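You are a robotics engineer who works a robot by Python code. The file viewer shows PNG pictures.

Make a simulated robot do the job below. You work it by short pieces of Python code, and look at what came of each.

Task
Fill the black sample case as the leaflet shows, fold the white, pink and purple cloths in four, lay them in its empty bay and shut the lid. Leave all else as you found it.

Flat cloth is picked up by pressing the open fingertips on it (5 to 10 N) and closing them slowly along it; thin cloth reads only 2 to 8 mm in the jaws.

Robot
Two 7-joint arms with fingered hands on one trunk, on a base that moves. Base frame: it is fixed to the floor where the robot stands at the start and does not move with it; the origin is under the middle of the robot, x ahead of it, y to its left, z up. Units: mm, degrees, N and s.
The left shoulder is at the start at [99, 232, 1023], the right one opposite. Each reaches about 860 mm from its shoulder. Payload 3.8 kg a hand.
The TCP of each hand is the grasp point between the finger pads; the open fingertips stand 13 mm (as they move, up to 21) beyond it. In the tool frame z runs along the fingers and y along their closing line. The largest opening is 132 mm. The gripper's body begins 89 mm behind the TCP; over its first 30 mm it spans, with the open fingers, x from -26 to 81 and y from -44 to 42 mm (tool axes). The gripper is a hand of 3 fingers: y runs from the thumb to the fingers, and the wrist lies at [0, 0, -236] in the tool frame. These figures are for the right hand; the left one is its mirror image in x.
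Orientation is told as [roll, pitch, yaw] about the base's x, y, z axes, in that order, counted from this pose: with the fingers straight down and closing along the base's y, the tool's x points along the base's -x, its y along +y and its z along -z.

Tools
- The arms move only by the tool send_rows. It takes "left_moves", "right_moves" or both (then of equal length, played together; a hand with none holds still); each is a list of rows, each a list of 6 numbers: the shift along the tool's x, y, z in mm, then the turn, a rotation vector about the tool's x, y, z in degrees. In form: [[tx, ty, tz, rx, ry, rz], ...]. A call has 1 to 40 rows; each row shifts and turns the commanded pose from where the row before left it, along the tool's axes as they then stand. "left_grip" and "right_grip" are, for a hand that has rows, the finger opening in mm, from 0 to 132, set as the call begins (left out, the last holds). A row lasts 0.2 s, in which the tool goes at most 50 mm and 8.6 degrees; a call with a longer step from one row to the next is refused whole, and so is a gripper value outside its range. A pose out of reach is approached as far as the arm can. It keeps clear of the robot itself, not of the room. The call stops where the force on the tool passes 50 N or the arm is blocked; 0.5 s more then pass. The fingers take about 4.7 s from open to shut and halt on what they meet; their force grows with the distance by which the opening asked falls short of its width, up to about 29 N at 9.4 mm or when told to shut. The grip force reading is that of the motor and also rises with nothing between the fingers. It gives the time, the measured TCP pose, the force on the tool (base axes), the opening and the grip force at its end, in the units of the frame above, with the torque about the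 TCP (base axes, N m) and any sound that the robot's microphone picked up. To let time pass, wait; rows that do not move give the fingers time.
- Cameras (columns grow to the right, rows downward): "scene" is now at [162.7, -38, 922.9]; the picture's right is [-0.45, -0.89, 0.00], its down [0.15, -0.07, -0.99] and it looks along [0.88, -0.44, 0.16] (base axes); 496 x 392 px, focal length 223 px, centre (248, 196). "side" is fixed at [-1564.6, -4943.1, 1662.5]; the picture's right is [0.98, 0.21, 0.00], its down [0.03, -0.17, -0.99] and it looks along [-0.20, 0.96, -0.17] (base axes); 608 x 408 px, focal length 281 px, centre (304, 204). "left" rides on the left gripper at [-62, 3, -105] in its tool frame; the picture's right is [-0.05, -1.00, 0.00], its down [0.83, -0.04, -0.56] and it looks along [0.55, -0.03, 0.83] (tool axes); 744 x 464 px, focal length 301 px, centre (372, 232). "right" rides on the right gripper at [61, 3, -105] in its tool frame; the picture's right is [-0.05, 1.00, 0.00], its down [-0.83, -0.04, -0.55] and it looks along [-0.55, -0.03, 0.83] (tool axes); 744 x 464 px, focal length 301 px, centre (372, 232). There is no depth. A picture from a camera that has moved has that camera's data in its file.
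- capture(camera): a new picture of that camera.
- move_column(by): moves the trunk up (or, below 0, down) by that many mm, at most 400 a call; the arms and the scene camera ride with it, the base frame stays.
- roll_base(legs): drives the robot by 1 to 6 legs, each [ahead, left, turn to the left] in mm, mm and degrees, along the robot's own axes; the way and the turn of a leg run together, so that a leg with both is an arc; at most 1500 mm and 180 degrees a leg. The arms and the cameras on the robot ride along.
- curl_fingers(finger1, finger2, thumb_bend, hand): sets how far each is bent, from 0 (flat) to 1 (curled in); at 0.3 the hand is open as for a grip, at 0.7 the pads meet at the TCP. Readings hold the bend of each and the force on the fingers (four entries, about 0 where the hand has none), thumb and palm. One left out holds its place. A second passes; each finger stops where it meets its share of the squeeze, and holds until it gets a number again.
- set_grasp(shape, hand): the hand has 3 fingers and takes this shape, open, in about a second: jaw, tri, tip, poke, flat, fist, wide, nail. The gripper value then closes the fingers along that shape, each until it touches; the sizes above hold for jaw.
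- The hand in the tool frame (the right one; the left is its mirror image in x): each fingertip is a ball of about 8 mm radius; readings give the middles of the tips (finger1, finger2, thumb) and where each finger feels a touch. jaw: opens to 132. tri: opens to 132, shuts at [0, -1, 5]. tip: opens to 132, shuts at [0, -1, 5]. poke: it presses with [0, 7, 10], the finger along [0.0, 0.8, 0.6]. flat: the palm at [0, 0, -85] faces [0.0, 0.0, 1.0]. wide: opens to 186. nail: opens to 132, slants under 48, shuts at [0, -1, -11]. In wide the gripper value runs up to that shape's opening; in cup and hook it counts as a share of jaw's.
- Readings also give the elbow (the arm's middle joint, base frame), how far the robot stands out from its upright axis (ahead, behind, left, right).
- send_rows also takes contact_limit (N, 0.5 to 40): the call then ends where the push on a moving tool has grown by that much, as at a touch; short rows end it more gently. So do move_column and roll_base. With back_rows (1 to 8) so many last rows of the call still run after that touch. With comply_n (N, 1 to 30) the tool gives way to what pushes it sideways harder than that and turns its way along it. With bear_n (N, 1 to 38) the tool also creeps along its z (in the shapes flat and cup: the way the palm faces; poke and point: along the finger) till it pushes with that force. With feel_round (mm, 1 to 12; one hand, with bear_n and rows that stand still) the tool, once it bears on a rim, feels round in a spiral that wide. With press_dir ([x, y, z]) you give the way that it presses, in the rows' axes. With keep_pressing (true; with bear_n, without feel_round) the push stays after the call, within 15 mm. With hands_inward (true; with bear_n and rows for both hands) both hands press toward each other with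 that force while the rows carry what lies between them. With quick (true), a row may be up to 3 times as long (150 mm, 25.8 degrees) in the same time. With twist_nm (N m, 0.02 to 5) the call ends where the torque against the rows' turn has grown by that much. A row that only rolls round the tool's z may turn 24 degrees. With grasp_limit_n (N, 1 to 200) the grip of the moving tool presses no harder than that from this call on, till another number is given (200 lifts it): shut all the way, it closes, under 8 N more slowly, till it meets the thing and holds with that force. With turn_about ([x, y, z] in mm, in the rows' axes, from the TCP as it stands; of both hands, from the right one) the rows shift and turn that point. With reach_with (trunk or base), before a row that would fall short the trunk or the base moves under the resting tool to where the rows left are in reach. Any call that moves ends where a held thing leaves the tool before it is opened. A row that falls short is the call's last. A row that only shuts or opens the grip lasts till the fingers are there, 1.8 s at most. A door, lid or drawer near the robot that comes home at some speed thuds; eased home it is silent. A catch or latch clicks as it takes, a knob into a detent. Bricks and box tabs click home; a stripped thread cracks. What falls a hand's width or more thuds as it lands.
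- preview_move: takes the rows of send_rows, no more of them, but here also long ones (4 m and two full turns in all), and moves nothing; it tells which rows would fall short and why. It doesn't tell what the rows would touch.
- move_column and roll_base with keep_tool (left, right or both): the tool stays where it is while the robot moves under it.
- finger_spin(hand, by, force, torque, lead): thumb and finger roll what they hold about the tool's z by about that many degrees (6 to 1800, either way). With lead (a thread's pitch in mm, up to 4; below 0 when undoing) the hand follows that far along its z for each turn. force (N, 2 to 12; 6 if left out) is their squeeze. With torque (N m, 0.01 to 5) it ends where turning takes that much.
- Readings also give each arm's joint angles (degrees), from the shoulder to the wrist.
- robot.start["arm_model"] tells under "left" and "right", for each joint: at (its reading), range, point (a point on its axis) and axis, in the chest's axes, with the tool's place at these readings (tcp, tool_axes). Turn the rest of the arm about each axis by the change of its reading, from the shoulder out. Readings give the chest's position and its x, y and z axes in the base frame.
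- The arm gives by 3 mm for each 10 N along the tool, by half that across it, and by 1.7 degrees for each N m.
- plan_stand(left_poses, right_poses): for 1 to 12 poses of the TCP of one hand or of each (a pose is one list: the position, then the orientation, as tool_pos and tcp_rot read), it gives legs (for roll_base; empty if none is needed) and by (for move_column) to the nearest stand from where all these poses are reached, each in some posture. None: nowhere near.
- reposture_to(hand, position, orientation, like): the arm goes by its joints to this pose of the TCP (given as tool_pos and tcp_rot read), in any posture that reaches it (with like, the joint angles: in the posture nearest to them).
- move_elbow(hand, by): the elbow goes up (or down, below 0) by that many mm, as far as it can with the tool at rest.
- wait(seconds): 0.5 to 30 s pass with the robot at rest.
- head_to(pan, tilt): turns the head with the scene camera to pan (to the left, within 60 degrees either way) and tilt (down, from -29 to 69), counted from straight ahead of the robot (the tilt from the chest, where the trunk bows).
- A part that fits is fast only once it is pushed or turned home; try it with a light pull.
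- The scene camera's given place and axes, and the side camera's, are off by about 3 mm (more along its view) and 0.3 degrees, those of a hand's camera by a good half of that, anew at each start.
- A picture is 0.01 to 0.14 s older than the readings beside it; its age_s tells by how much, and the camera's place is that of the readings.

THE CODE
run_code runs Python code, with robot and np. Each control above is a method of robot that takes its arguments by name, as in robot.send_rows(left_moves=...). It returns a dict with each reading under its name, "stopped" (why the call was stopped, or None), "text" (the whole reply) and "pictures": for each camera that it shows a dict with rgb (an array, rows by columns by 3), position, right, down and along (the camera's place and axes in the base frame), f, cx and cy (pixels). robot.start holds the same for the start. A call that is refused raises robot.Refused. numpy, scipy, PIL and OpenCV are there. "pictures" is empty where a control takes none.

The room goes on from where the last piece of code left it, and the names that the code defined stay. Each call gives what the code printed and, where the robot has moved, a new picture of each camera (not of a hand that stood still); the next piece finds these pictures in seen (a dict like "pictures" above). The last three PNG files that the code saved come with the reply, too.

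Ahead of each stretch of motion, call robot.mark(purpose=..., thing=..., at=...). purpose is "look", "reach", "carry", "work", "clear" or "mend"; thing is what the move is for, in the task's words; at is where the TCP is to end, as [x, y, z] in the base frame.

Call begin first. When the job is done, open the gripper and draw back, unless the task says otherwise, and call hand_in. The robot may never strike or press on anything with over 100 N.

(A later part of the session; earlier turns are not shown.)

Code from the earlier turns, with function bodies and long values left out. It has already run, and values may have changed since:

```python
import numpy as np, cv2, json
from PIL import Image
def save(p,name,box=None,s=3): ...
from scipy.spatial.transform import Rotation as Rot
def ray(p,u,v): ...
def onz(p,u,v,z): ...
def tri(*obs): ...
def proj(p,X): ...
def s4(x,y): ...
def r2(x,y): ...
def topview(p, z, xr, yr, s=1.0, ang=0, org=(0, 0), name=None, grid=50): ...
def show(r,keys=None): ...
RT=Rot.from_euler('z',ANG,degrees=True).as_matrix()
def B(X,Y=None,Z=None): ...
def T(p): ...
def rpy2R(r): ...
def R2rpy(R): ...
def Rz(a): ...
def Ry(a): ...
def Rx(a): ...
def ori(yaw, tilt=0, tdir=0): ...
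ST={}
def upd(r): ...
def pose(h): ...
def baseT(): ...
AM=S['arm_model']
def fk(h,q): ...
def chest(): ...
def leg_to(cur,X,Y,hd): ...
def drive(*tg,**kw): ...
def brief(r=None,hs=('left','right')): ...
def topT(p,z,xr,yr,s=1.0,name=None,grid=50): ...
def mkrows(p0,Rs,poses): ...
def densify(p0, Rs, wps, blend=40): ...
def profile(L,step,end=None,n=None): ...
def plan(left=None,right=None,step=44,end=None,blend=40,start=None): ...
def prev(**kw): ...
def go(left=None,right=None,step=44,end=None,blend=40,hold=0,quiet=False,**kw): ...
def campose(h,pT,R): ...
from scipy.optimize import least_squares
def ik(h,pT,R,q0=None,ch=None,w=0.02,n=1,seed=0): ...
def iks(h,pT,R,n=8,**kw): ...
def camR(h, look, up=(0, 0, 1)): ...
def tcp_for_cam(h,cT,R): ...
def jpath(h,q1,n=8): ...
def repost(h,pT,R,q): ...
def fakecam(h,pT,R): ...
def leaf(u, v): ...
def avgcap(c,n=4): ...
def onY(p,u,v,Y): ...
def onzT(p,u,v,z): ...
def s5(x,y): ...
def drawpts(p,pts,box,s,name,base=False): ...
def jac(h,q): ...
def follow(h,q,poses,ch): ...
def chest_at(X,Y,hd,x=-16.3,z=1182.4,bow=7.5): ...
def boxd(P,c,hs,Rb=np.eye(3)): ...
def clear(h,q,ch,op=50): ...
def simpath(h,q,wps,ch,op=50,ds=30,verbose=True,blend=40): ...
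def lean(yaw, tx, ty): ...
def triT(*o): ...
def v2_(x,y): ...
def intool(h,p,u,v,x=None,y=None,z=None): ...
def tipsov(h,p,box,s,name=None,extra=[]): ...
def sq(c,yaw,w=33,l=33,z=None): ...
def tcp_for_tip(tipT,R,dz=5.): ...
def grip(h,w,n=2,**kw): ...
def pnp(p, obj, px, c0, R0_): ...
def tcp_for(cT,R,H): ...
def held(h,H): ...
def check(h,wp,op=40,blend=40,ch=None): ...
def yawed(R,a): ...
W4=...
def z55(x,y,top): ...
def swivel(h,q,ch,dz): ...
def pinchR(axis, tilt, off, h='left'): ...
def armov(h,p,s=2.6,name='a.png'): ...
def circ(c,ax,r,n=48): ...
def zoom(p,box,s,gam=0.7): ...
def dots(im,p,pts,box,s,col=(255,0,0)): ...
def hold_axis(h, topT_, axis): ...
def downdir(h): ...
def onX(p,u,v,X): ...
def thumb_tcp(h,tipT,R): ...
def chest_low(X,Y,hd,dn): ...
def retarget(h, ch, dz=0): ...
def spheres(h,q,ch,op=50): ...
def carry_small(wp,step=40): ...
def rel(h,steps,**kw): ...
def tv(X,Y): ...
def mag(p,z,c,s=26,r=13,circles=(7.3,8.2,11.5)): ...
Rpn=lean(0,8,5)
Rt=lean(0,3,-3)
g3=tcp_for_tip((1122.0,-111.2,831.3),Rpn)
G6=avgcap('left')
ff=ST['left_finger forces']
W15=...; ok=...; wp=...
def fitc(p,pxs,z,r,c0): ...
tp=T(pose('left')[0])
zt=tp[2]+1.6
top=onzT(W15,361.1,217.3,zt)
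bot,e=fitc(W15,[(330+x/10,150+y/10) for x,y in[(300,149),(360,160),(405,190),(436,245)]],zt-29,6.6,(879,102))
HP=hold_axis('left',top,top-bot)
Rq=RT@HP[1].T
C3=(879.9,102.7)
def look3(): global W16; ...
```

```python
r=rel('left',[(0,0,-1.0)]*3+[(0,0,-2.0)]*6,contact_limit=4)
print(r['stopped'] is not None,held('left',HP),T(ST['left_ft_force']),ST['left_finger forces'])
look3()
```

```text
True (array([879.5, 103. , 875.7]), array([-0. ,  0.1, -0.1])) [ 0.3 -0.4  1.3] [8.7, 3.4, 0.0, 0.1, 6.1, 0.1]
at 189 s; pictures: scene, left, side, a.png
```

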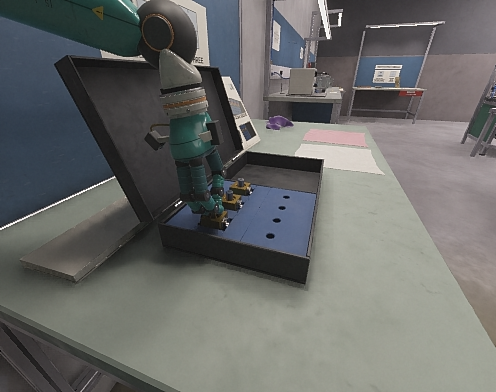

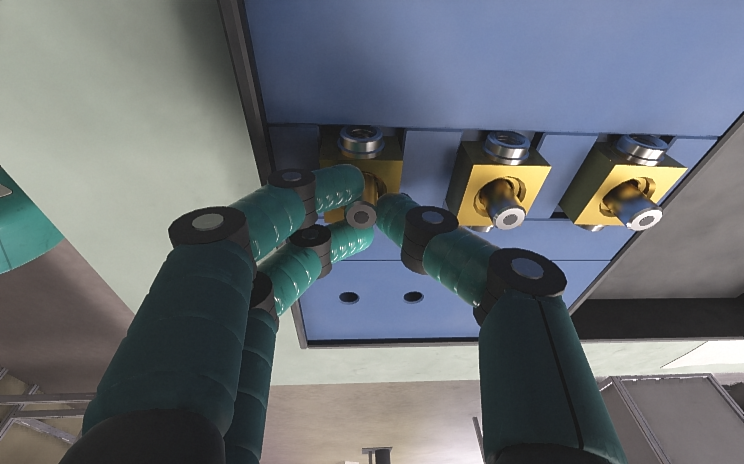

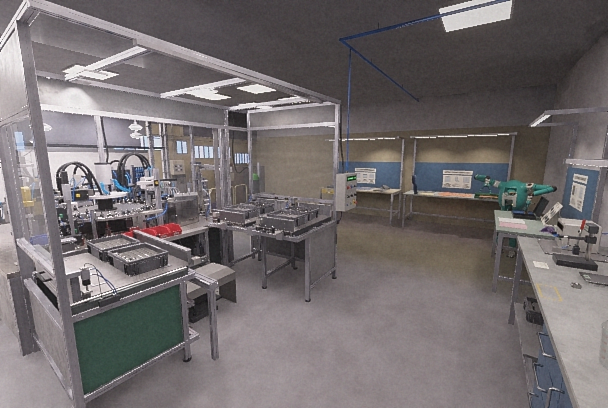

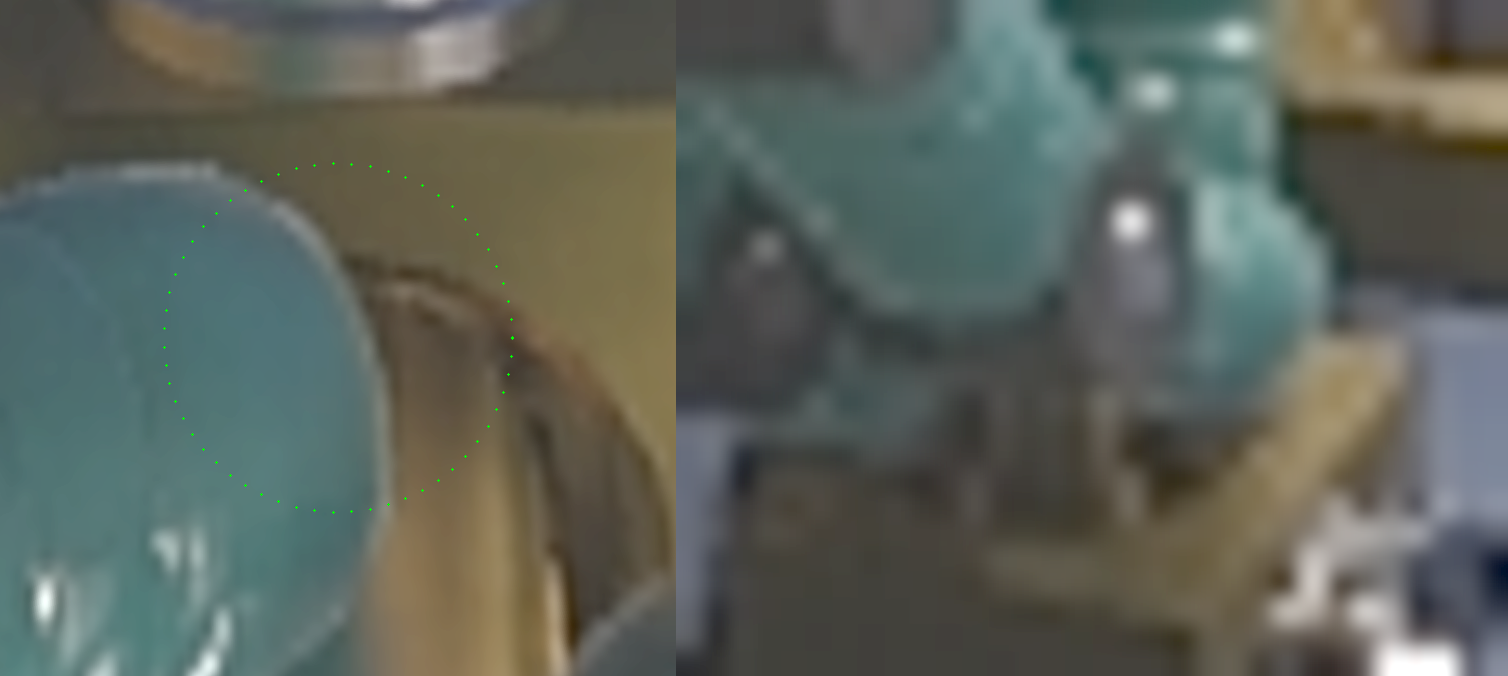

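```python
def nip_tcp(cT,R,z=831.): return np.array([cT[0],cT[1],z])-T(R@np.array([-6.,-0.4,4.5]))
Rn=pinchR(122,20,25.4);print(R2rpy(RT.T@Rn))
NP=[(1063.7,27.6),(1065.5,-20.5),(1067.5,-68.5),(1069.5,-116.5)]
tp=T(pose('left')[0]);gn=nip_tcp(NP[0],Rn)
wp=[(tp+(0,1,32),None,12),((885,170,900),lean(0,4,-3),40),((915,228,893),Rt,50),((1095,228,890),Rt,60),((1095,110,878),Rn,50),(gn+(9,5,30),Rn)]
ok=check('left',wp+[(gn,Rn)],24)
for k in range(1,4): check('left',wp[:-1]+[(nip_tcp(NP[k],Rn)+(9,5,30),Rn),(nip_tcp(NP[k],Rn),Rn)],24)
if ok>6:
    robot.mark(purpose="clear",thing="third pin",at=list(B(tp+(0,0,32))))
    r=upd(robot.send_rows(left_moves=[[0,0,-0.5,0,0,0]],left_grip=22))
    robot.mark(purpose="reach",thing="first nipple",at=list(B(gn)))
    r=go(left=wp)
    V8=avgcap('left');_=topT(V8,834.3,(1030,1110),(-60,60),10,'a.png',10)
```

```text
[ 8.9 18.  58.8]
check: least (10, 'lid', 'fing') at [1066.   26.  851.] end (11, 'lid', 'fing') margin 3 err 0.3 q [ 53.  99. -80.  95. -62.  37.  72.]
check: least (12, 'lid', 'fing') at [1072.  -17.  863.] end (13, 'lid', 'fing') margin 3 err 0.3 q [ 55.  92. -79.  82. -59.  44.  67.]
check: least (14, 'lid', 'fing') at [1073.  -65.  863.] end (15, 'lid', 'fing') margin 3 err 0.3 q [ 58.  84. -78.  67. -57.  51.  61.]
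check: least (15, 'post', 'upper') at [1090.   46.  875.] end (16, 'lid', 'fing') margin 3 err 0.3 q [ 62.  73. -76.  45. -56.  59.  53.]
t 194.6 stopped None [("left joints allow a turn about the tool's z of", [240.0, -100.0]), ('stops so far', 1)]
left T [1070.8   29.2  866.7] rpyT [ 8.7 17.9 58.7] F [-0.6  0.3  0.2] open 21.1 gf 0.0 ff [0.0, 0.0, 0.1, 0.0, 0.1, 0.0] q [51.2, 103.4, -76.4, 97.2, -61.0, 40.3, 71.0] elb [1217.7  311.4 1250. ]
at 195 s; pictures: scene, left, side, a.png
```

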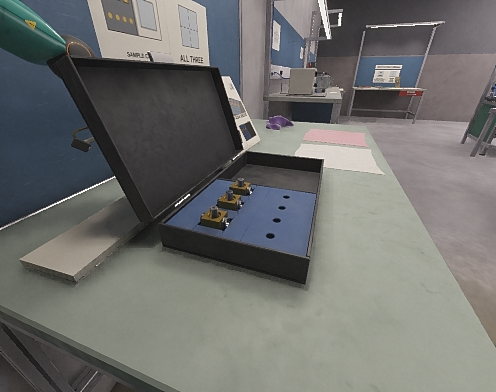

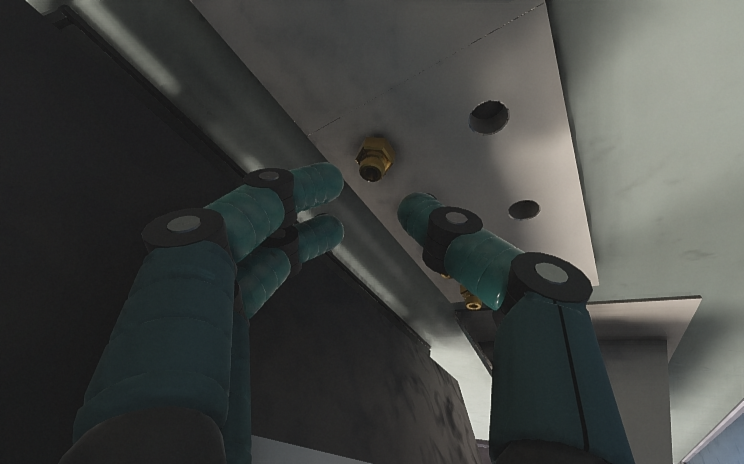

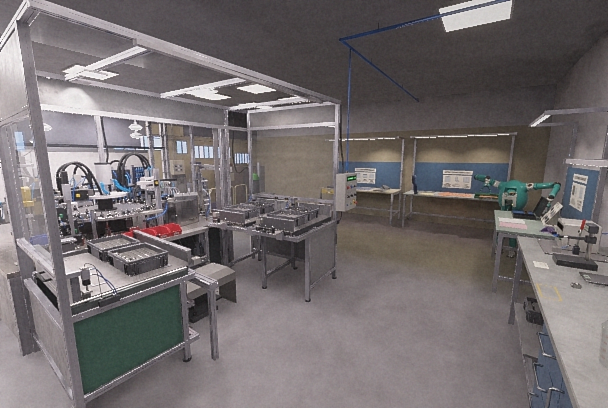

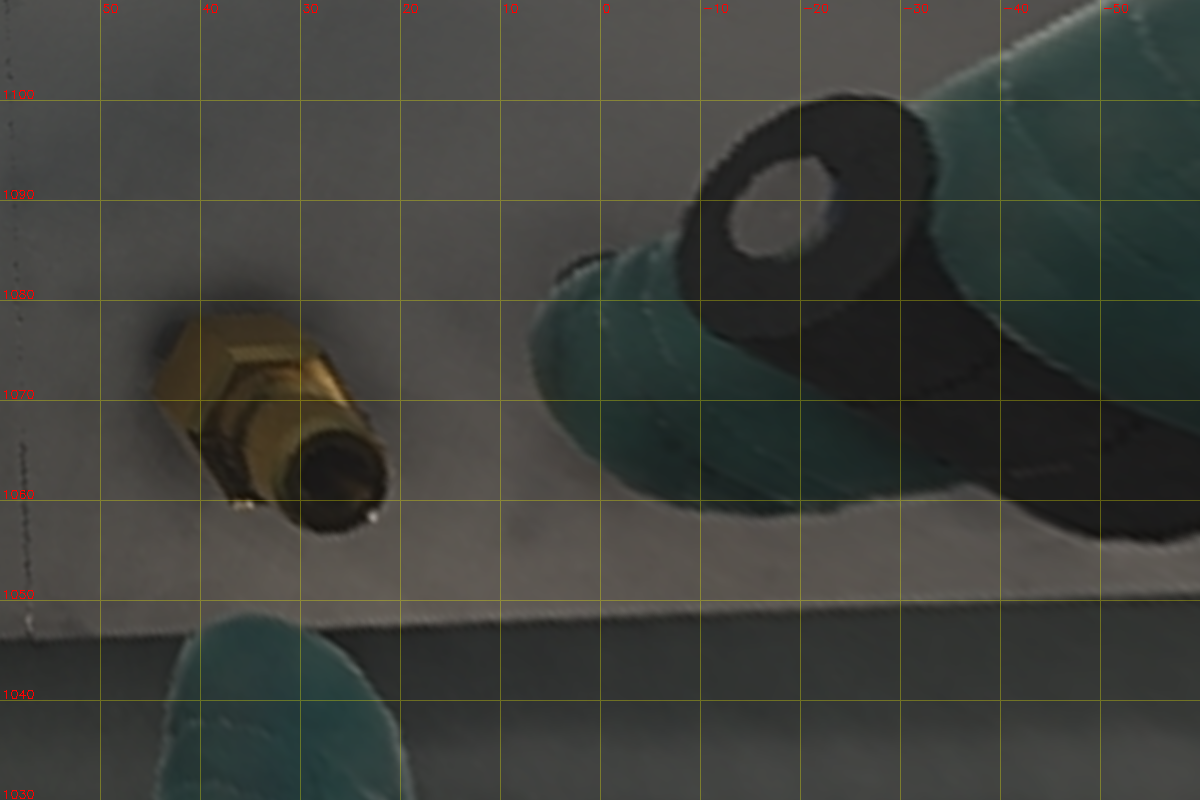

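```python
gn=nip_tcp((1062.5,27.2),Rn,832)
r=go(left=[(gn+(2,1,14),Rn,8),(gn,Rn)],step=12,end=5,contact_limit=3)
V9=avgcap('left');print(ST['left_fingertips'])
_=tipsov('left',V9,(300,140,450,260),6,'a.png',[(1062.5,27.2,835.4)])
```

```text
t 196.4 stopped None [("left joints allow a turn about the tool's z of", [240.0, -100.0]), ('stops so far', 1)]
left T [1060.5   23.6  837.6] rpyT [ 8.6 18.  58.7] F [-0.1 -0.  -0.2] open 21.1 gf 0.0 ff [0.0, 0.0, 0.1, 0.1, 0.1, 0.1] q [50.1, 99.2, -77.2, 95.2, -63.6, 37.7, 72.7] elb [1212.9  296.7 1230.9]
[[-12.2, 18.8, 4.8], [12.1, 18.9, 5.1], [0.4, -20.6, 4.0]]
at 196 s; pictures: scene, left, side, a.png
```

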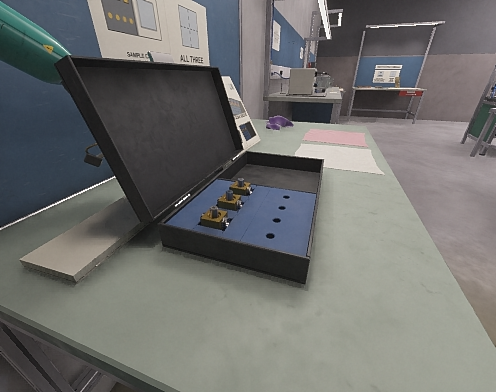

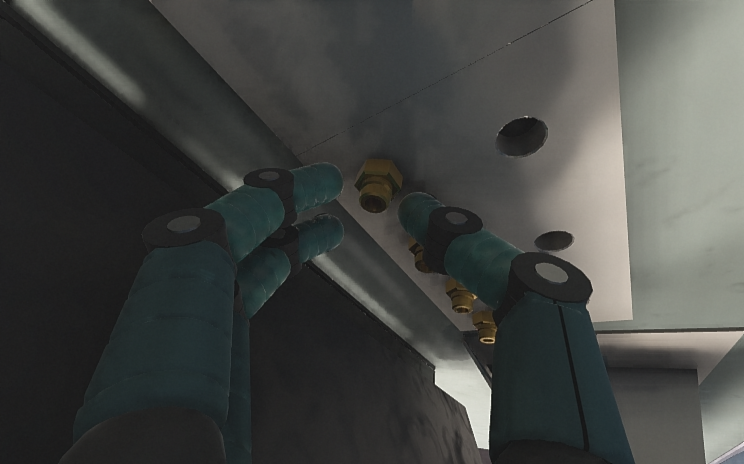

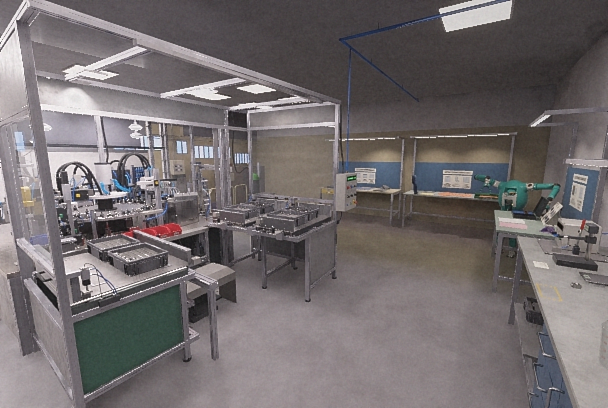

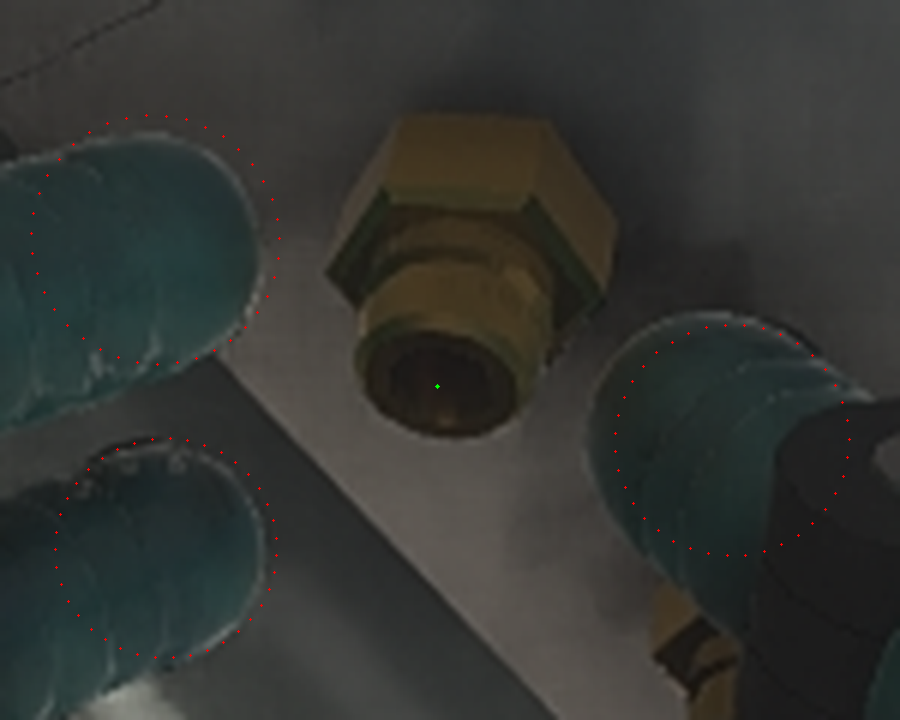

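```python
r=upd(robot.send_rows(left_moves=[[0,-1.3,0,0,0,0],[0.]*6,[0.]*6,[0.]*6],left_grip=0,grasp_limit_n=8));brief(r,['left']);print(ST['left_fingertips'])
G7=avgcap('left');_=tipsov('left',G7,(300,140,450,260),6,'a.png',[(1062.5,27.2,835.4)])
```

```text
t 197.7 stopped None [('left_mean force', [0.05, -0.29, 1.26]), ('left_touch', [[-10.5, 7.7, 9.7], None, [-3.6, -5.0, 5.9]]), ('right_mean force', [-0.11, -0.15, -0.1]), ("left joints allow a turn about the tool's z of", [240.0, -100.0]), ('stops so far', 1)]
left T [1062.    23.   838.5] rpyT [ 8.6 18.  58.7] F [-0.2 -0.4  1.7] open 2.5 gf 6.4 ff [4.7, 0.1, 0.0, 0.0, 4.9, 0.0] q [50.1, 99.2, -77.1, 94.9, -63.3, 37.9, 72.3] elb [1213.2  298.  1231.1]
[[-10.9, 12.8, 5.5], [11.8, 4.6, 4.6], [0.0, -10.5, 3.8]]
at 198 s; pictures: scene, left, side, a.png
```

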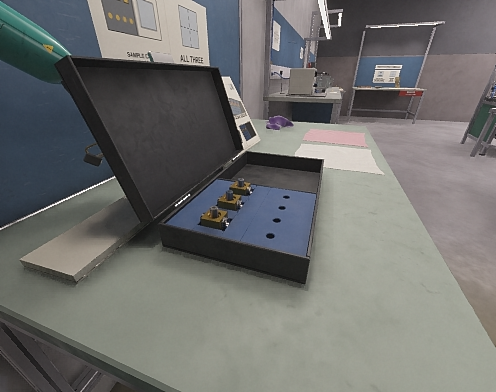

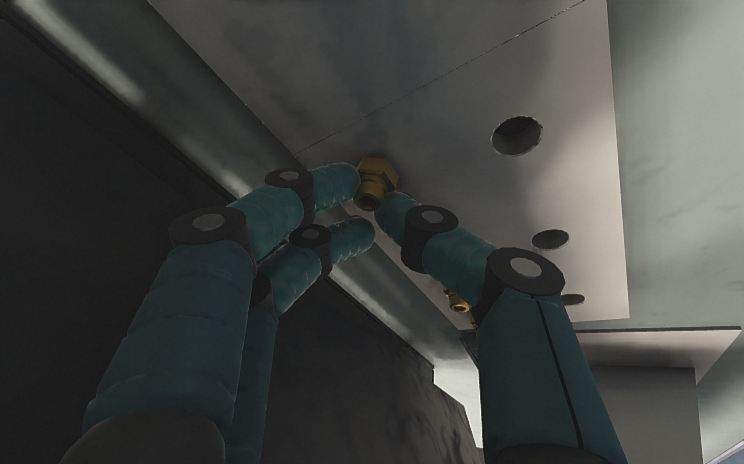

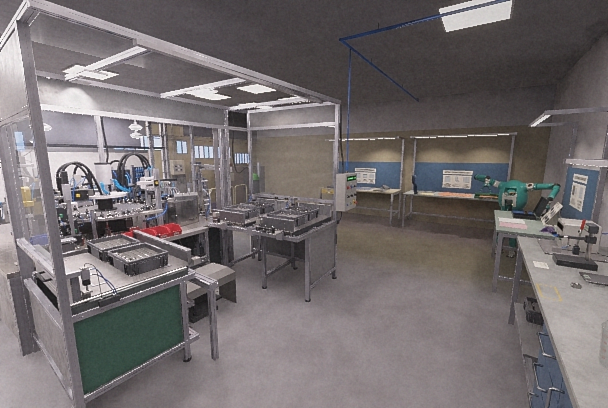

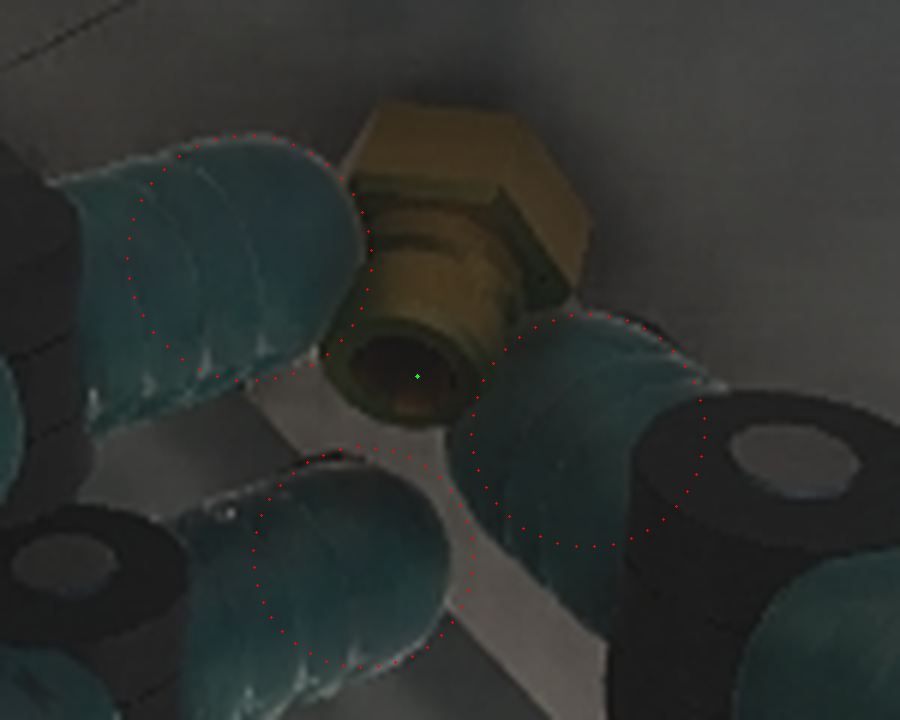

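```python
tp=T(pose('left')[0])
robot.mark(purpose="carry",thing="first nipple",at=list(B(783,-28,866)))
r=go(left=[(tp+(0.5,0.3,14),None,5),(tp+(8,6,32),None)],step=10,end=8);print(ST['left_fingertips'])
G8=avgcap('left');Image.fromarray(zoom(G8,(310,130,440,250),7,0.55)).save('a.png')
print([onzT(W15,u,v,846) for u,v in[(348,268),(406,269)]],[onzT(W4,u,v,846) for u,v in[(257.5,321),(326,320.5),(391.5,320),(456.5,319)]])
for a in(-150,-110,-60,-30,0,40,80,120):
    Rh=yawed(Rn,a)
    for Y in(-28,107):
        wp=[((1092,110,880),Rn,50),((1090,228,892),Rt,60),((900,228,895),yawed(Rt,max(-60,min(a+57,60))*0.5),60),((800,150,895),Rh,40),(nip_tcp((783,Y),Rh,885),Rh,10),(nip_tcp((783,Y),Rh,860),Rh)]
        print(a,Y,end=' ');check('left',wp,10)
```

```text
t 199.1 stopped None [('left_touch', [[-9.1, 7.0, 7.7], None, [-3.3, -4.7, 5.9]]), ("left joints allow a turn about the tool's z of", [240.0, -100.0]), ('stops so far', 1)]
left T [1069.7   29.   870.2] rpyT [ 8.6 18.1 58.6] F [ 0.1 -0.2 -0.2] open 1.2 gf 3.9 ff [3.7, 0.0, 0.0, 0.1, 4.3, 0.0] q [50.8, 103.7, -75.6, 97.6, -61.4, 40.5, 71.5] elb [1218.4  312.6 1252. ]
[[-12.4, 12.1, 5.9], [12.3, 6.0, 4.2], [0.3, -9.8, 5.2]]
[array([781.4, 108.7, 846. ]), array([781.4,  63.8, 846. ])] [array([781. , 107.2, 846. ]), array([780.8,  62.6, 846. ]), array([780.7,  18.5, 846. ]), array([781. , -26.7, 846. ])]
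-150 -28 check: least (8, 'lid', 'upper') at [801. 139. 895.] end (94, 'lid', 'upper') margin 3 err 0.3 q [ 81.  36. -72.  39. -90. 100. -53.]
-150 107 check: least (1, 'lid', 'upper') at [783. 111. 866.] end (1, 'lid', 'upper') margin 3 err 0.3 q [ 72.  53. -69.  90. -86.  97. -21.]
-110 -28 check: least (5, 'lid', 'upper') at [789.  54. 893.] end (55, 'lid', 'upper') margin 3 err 0.3 q [ 77.  42. -67.  43. -81.  95. -16.]
-110 107 check: least (-6, 'lid', 'fore') at [780. 110. 866.] end (-6, 'lid', 'fore') margin 3 err 0.3 q [ 67.  59. -65.  92. -80.  86.  13.]
-60 -28 check: least (-9, 'lid', 'upper') at [779. -28. 866.] end (-9, 'lid', 'upper') margin 3 err 0.3 q [ 68.  55. -62.  66. -79.  78.  38.]
-60 107 check: least (-7, 'lid', 'fore') at [779. 107. 866.] end (-7, 'lid', 'fore') margin 3 err 0.3 q [ 60.  69. -62. 105. -84.  68.  62.]
-30 -28 check: least (-9, 'lid', 'fore') at [779. -30. 866.] end (-9, 'lid', 'fore') margin 2 err 0.3 q [ 64.  62. -61.  80. -86.  66.  75.]
-30 107 check: least (2, 'lid', 'fore') at [779. 105. 866.] end (2, 'lid', 'fore') margin 2 err 0.3 q [ 57.  73. -62. 115. -96.  60. 100.]
0 -28 check: least (-12, 'lid', 'fore') at [781. -32. 866.] end (-12, 'lid', 'fore') margin 2 err 0.3 q [  63.   64.  -61.   91. -100.   62.  117.]
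0 107 check: least (10, 'lid', 'fore') at [781. 103. 866.] end (10, 'lid', 'fore') margin 2 err 0.3 q [  56.   73.  -61.  122. -113.   63.  143.]
40 -28 check: least (2, 'lid', 'fore') at [784. -27. 891.] end (2, 'lid', 'fore') margin 0 err 0.3 q [  43.   41.  -23.   96. -139.   94.  152.]
40 107 check: least (15, 'lid', 'fing') at [1074.   43.  872.] end (51, 'lid', 'fore') margin 0 err 0.3 q [  31.   41.  -25.  125. -142.  106.  167.]
80 -28 check: least (15, 'lid', 'fing') at [1074.   43.  872.] end (49, 'lid', 'upper') margin 0 err 67.4 q [  44.   23.   -9.   90. -164.  111.  172.]
80 107 check: least (15, 'lid', 'fing') at [1074.   43.  872.] end (97, 'lid', 'fore') margin 0 err 68.6 q [  24.   20.   -8.  122. -164.  115.  172.]
120 -28 check: least (15, 'lid', 'fing') at [1074.   43.  872.] end (54, 'lid', 'upper') margin 0 err 153.4 q [  49.   20.    8.   76. -164.  115.  172.]
120 107 check: least (15, 'lid', 'fing') at [1074.   43.  872.] end (82, 'lid', 'fore') margin 0 err 154.5 q [  19.    6.   16.  122. -164.  115.  172.]
at 199 s; pictures: scene, left, side, a.png
```

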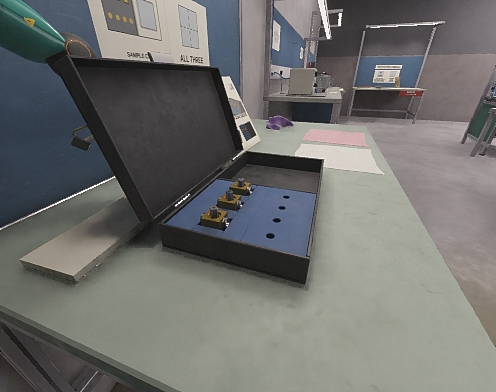

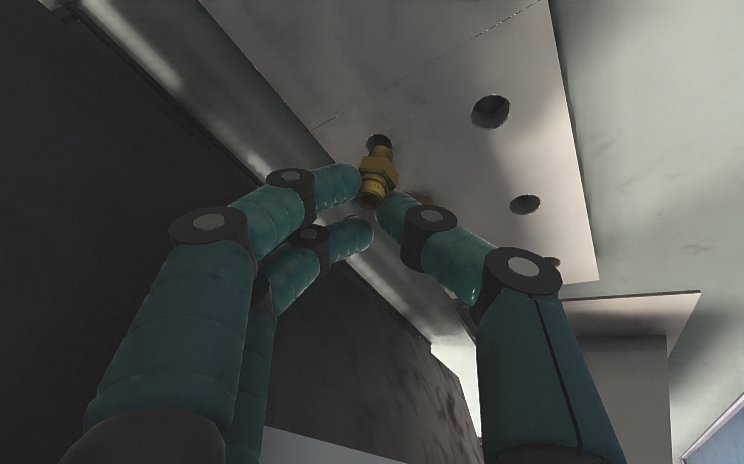

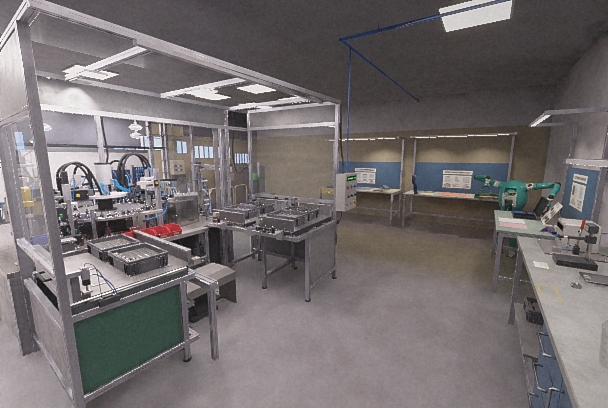

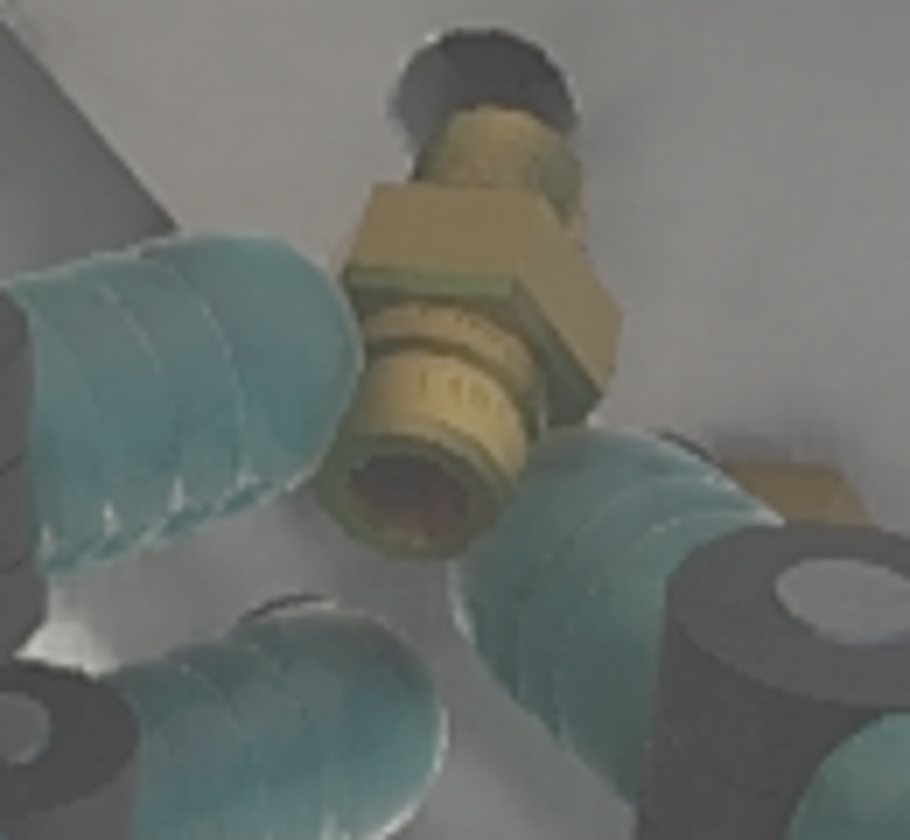

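```python
def check2(h,q0,start,wp,op=10,ch=None):
    ch=ch or chest();f,L=densify(start[0],start[1],wp,40);us=np.linspace(0,L,int(L/15)+2)[1:]
    o=follow(h,q0,[f(u) for u in us],ch);rg=np.array(AM[h]['range'])
    cl=[clear(h,a[0],ch,op) for a in o];i=min(range(len(cl)),key=lambda k:cl[k][0])
    mg=min(np.min(np.minimum(a[0]-rg[:,0],rg[:,1]-a[0])) for a in o);err=max(a[1] for a in o)
    print('least',cl[i],'at',T(f(us[i])[0]).round(),'end',cl[-1],'margin %.0f err %.1f'%(mg,err),'q',o[-1][0].round(),'elb',T(ch[0]+ch[1]@jac(h,o[-1][0])[3][3]).round());return o[-1][0],f(L)
for dz in(25,50):
    q0=swivel('left',ST['left_joint angles'],chest(),dz);print('dz',dz,q0.round())
    for a in(-150,-30,0):
        Rh=yawed(Rn,a)
        for Y in(-28,107):
            wp=[((1092,110,880),Rn,50),((1090,228,892),Rt,60),((900,228,895),yawed(Rt,max(-60,min(a+57,60))*0.5),60),((800,150,895),Rh,40),(nip_tcp((781,Y),Rh,885),Rh,10),(nip_tcp((781,Y),Rh,860),Rh)]
            print(a,Y,end=' ');qe,st=check2('left',q0,pose('left'),wp)
```

```text
dz 25 [  93.  103. -123.   97.  -55.   36.   67.]
-150 -28 least (15, 'lid', 'fing') at [1074.   43.  872.] end (119, 'lid', 'upper') margin 3 err 0.3 q [  89.   36. -100.   38.  -64.   91.  -55.] elb [ 896.  147. 1174.]
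-150 107 least (15, 'lid', 'fing') at [1074.   43.  872.] end (93, 'lid', 'upper') margin 3 err 0.3 q [  93.   54. -102.   89.  -68.   77.  -25.] elb [ 986.  148. 1224.]
-30 -28 least (15, 'lid', 'fing') at [1074.   43.  872.] end (55, 'lid', 'fore') margin 2 err 0.3 q [ 87.  65. -98.  80. -63.  49.  70.] elb [1051.  164. 1214.]
-30 107 least (15, 'lid', 'fing') at [1074.   43.  872.] end (57, 'lid', 'fore') margin 2 err 0.3 q [  91.   75. -106.  115.  -86.   38.  101.] elb [1098.  190. 1247.]
0 -28 least (14, 'lid', 'fing') at [1074.   43.  872.] end (61, 'lid', 'fore') margin 2 err 0.3 q [  89.   67. -102.   91.  -82.   41.  118.] elb [1060.  169. 1228.]
0 107 least (15, 'lid', 'fing') at [1074.   43.  872.] end (60, 'lid', 'fore') margin 2 err 0.3 q [  91.   75. -105.  122. -111.   42.  153.] elb [1098.  190. 1245.]
dz 50 [ 109.  100. -142.   96.  -50.   33.   63.]
-150 -28 least (15, 'lid', 'fing') at [1074.   43.  872.] end (129, 'lid', 'upper') margin 3 err 0.3 q [  92.   35. -109.   38.  -56.   88.  -57.] elb [ 890.  148. 1183.]
-150 107 least (15, 'lid', 'fing') at [1074.   43.  872.] end (123, 'lid', 'upper') margin 3 err 0.3 q [ 100.   52. -112.   89.  -61.   71.  -28.] elb [ 970.  149. 1249.]
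-30 -28 least (15, 'lid', 'fing') at [1074.   43.  872.] end (70, 'lid', 'fore') margin 3 err 0.3 q [  92.   64. -108.   80.  -56.   45.   66.] elb [1039.  162. 1233.]
-30 107 least (15, 'lid', 'fing') at [1074.   43.  872.] end (77, 'lid', 'fore') margin 3 err 0.3 q [ 102.   73. -120.  114.  -81.   31.  100.] elb [1077.  186. 1277.]
0 -28 least (14, 'lid', 'fing') at [1074.   43.  872.] end (81, 'lid', 'fore') margin 2 err 0.3 q [  97.   65. -114.   91.  -75.   35.  116.] elb [1043.  166. 1253.]
0 107 least (15, 'lid', 'fing') at [1074.   43.  872.] end (81, 'lid', 'fore') margin 2 err 0.3 q [ 102.   73. -119.  122. -111.   35.  158.] elb [1077.  185. 1276.]
at 199 s; pictures: none, as the robot has not moved
```

```python
r=upd(robot.move_elbow(hand='left',by=28));brief(r,['left'])
Rh=yawed(Rn,-30)
def nip_carry(Y,first=[]):
    return first+[((1090,115,880),Rn,50),((1070,226,890),Rh,60),((860,226,895),Rh,60),((790,150,897),Rh,40),(nip_tcp((781,Y),Rh,893)+(0,25,2),Rh,20),(nip_tcp((781,Y),Rh,885),Rh)]
wp=nip_carry(-27)
ok=check('left',wp+[(nip_tcp((781,-27),Rh,860),Rh)],10)
if ok>8:
    r=go(left=wp,step=40);print(ST['left_fingertips'])
    N1=avgcap('left');Image.fromarray(zoom(N1,(320,100,430,230),8,0.7)).save('a.png');_=topT(N1,846,(750,830),(-60,80),8,'b.png',10)
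```

```text
t 200.9 stopped None [('left_touch', [[-9.1, 7.1, 7.1], None, [-3.9, -4.6, 5.6]]), ('stops so far', 1)]
left T [1070.7   28.5  870.1] rpyT [ 8.8 18.1 58.8] F [ 0.2 -0.2 -0.1] open 0.9 gf 4.0 ff [3.8, 0.1, 0.0, 0.0, 4.3, 0.0] q [92.6, 101.6, -123.9, 96.1, -53.6, 35.4, 65.5] elb [1203.3  299.4 1275. ]
check: least (15, 'lid', 'fing') at [1074.   43.  872.] end (61, 'lid', 'fore') margin 2 err 0.3 q [  88.   64. -102.   79.  -60.   47.   68.]
t 205.5 stopped None [('left_touch', [[-9.0, 6.9, 7.3], None, [-4.0, -4.8, 6.1]]), ("left joints allow a turn about the tool's z of", [250.0, -130.0]), ('stops so far', 1)]
left T [776.9 -29.7 892. ] rpyT [ 9.2 18.2 28.9] F [ 0.3 -0.1 -0.3] open 0.9 gf 3.1 ff [3.9, 0.0, 0.1, 0.0, 4.3, 0.1] q [89.1, 66.6, -97.6, 82.0, -62.6, 51.2, 70.8] elb [1056.3  166.1 1227.2]
[[-12.4, 12.1, 5.9], [12.3, 6.0, 4.2], [0.3, -9.8, 5.2]]
at 205 s; pictures: scene, left, side, a.png, b.png
```

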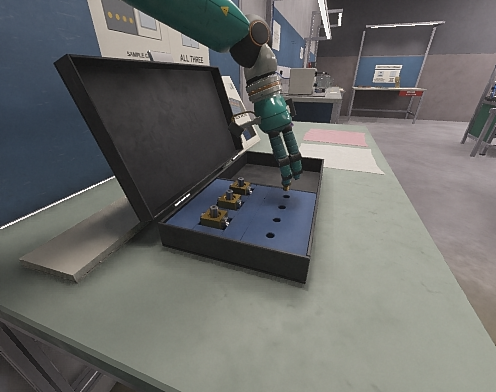

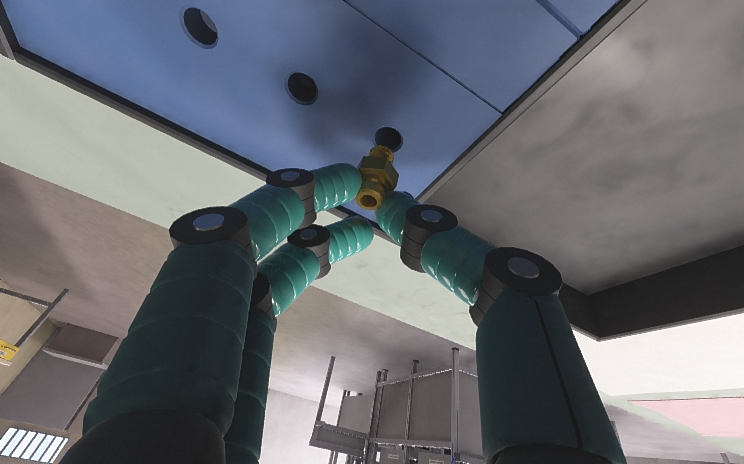

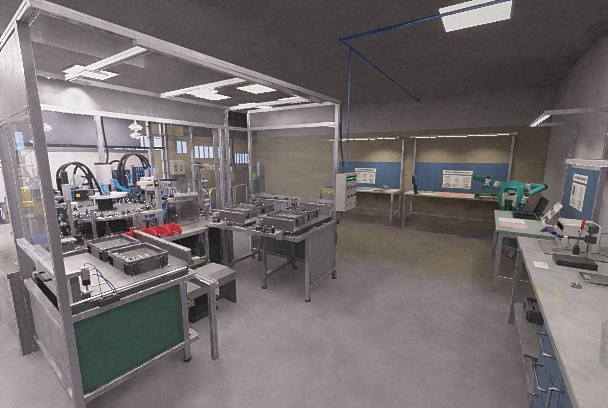

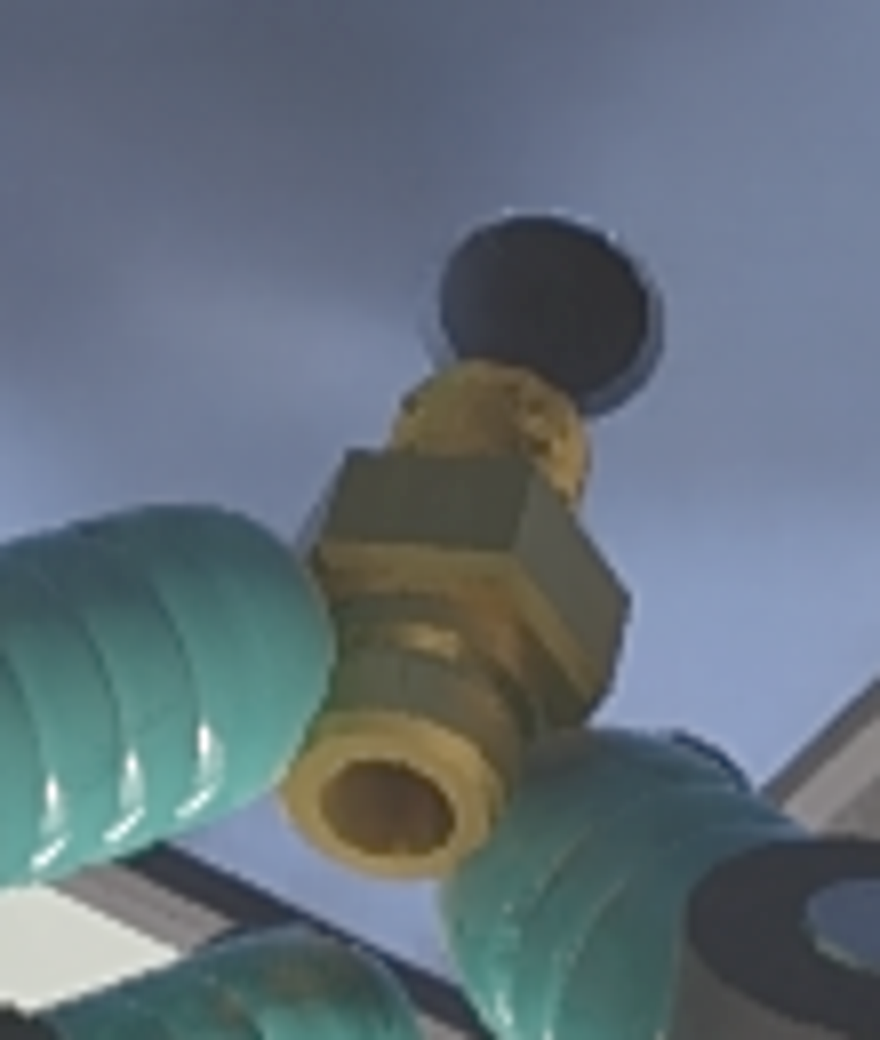

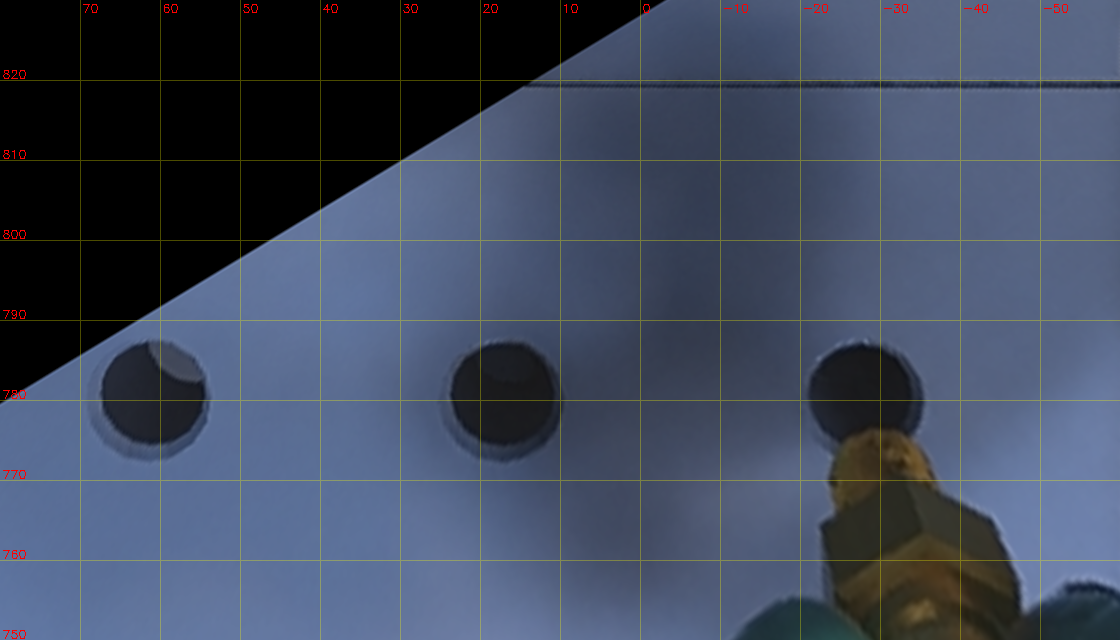

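```python
def hexpts(R_,d1,d2): # order: top centre, 3 bottom corners, 3 upper corners (left to right in the picture)
    an=np.radians([30,-30,-90]);return [(0,0,0)]+[(R_*np.cos(a),R_*np.sin(a),-d2) for a in an]+[(R_*np.cos(a),R_*np.sin(a),-d1) for a in an]
px=[np.array(u)/6+(300,140) for u in [(440,382),(400,115),(549,119),(619,222),(384,187),(530,197),(607,298)]]
def f(x): return np.concatenate([proj(V9,B(np.array([x[0],x[1],835.4])+Rz(x[2])@np.array(o)))-u for o,u in zip(hexpts(*x[3:]),px)])
o=least_squares(f,[1062.5,27.2,62,8.6,10,17]);print(o.x,np.abs(o.fun).max());HEX=hexpts(*o.x[3:])
def nipfit(p,px,arc=None,yaw0=32):
    tp=T(pose('left')[0]);z0=tp[2]-3.1
    def f(x):
        Rr=Rot.from_rotvec([x[3],x[4],0]).as_matrix()@Rz(x[5])
        return np.r_[np.concatenate([proj(p,B(x[:3]+Rr@np.array(o)))-np.array(u) for o,u in zip(HEX,px)]),(x[2]-z0)*0.7]
    o=least_squares(f,[tp[0]+4,tp[1]+3,z0,0,0,yaw0]);x=o.x;ax=Rot.from_rotvec([x[3],x[4],0]).as_matrix()[:,2]
    print('top',x[:3],'axis deg',np.degrees(ax[:2]),'res',np.abs(o.fun).max())
    return x[:3],ax
px=[np.array(u)/8+(320,100) for u in [(388,806),(347,450),(530,456),(630,600),(322,540),(515,550),(608,693)]]
top,ax=nipfit(N1,px)
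box=(320,120,430,230);b=zoom(N1,box,8)
for L,col in((26,(255,0,0)),(29,(0,255,0))):dots(b,N1,circ(top-ax*L,ax,5.3),box,8,col)
Image.fromarray(b).save('a.png')
```

```text
[1063.    27.4   62.5    9.9    9.    16.8] 0.46133934407856714
top [780.3 -25.7 888.7] axis deg [1.7 0.8] res 0.8843356358934216
at 205 s; pictures: a.png
```

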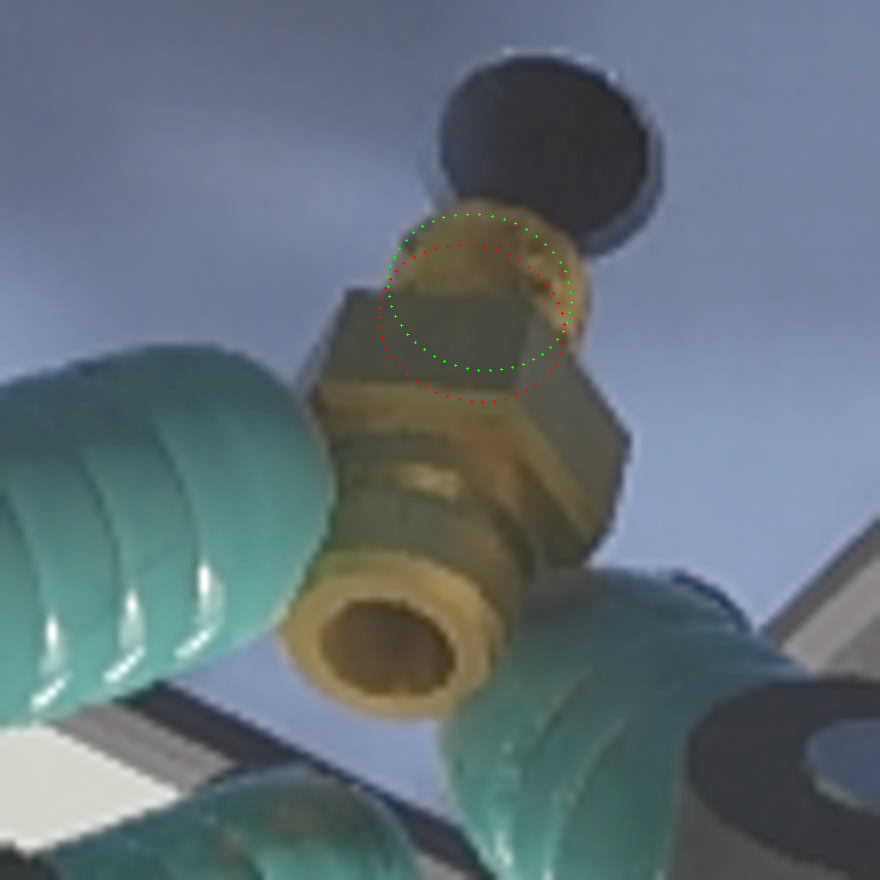

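```python
def nip_insert(top,bot,C):
    global HP,Rq
    HP=hold_axis('left',top,np.array(top)-np.array(bot));Rq=RT@HP[1].T
    robot.mark(purpose="work",thing="nipple",at=list(B(tcp_for((*C,863),Rq,HP))))
    r=go(left=[(tcp_for((*C,880),Rq,HP),Rq,3),(tcp_for((*C,860),Rq,HP),None)],step=4,end=2,contact_limit=2.5,quiet=True)
    print(r['stopped'] is not None,held('left',HP),T(ST['left_ft_force']),ST['left_finger forces'])
    p=avgcap('left');Image.fromarray(zoom(p,(320,120,430,230),7)).save('a.png');return p
N2=nip_insert(top,(779.7,-26.6,859.2),(780,-27.9))
```

```text
True (array([779.5, -27.8, 872.4]), array([-0.2, -0.2, -0. ])) [-0.4 -0.1  0.6] [5.1, 0.1, 0.1, 0.0, 5.1, 0.0]
at 208 s; pictures: scene, left, side, a.png
```

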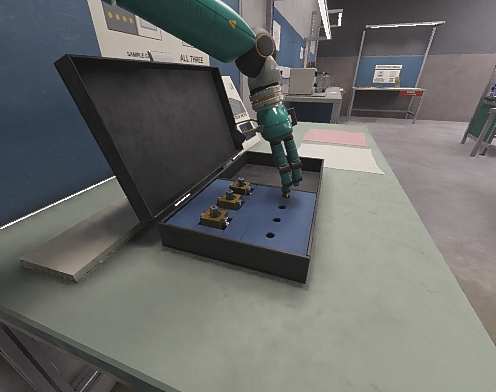

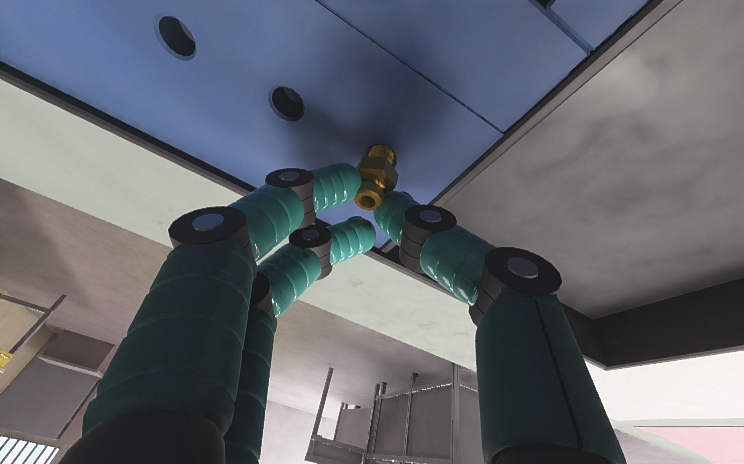

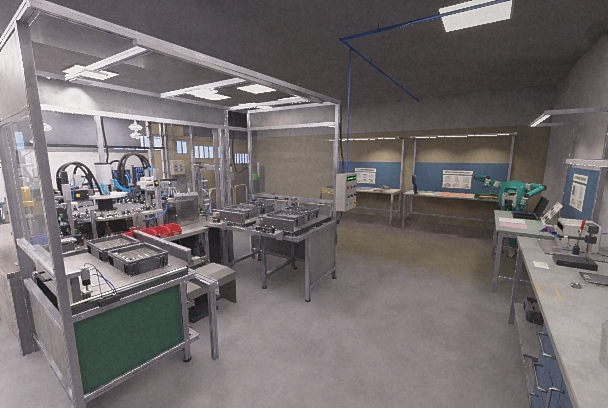

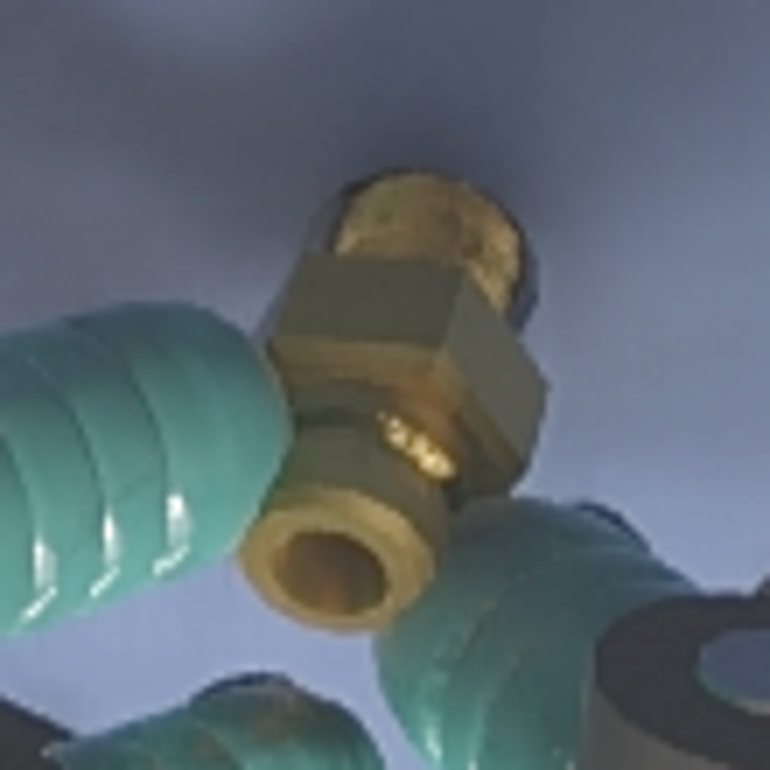

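```python
sc=avgcap('scene',6);N2=avgcap('left',8)
a=zoom(sc,(272,180,300,214),20,0.7)
ref=zoom(seen_prev if False else robot.capture(camera='scene')['pictures']['scene'],(272,180,300,214),20,0.7)
b=mag(N2,845.5,(780,-27.9),s=26,circles=(6.5,7.5))
Image.fromarray(np.hstack([a[:676],b])).save('a.png')
print([onzT(N2,u,v,846) for u,v in[(176,37),(286.5,103.5)]],[triT((N2,176,37),(N1,199.5,27.5)),triT((N2,286.5,103.5),(N1,301.5,88.5))])
```

```text
[array([780.7,  61.2, 846. ]), array([780.2,  17.5, 846. ])] [(array([779.5,  62.1, 844.3]), [0.1, 0.1]), (array([781.1,  17.2, 847.3]), [0.0, 0.0])]
at 208 s; pictures: a.png
```

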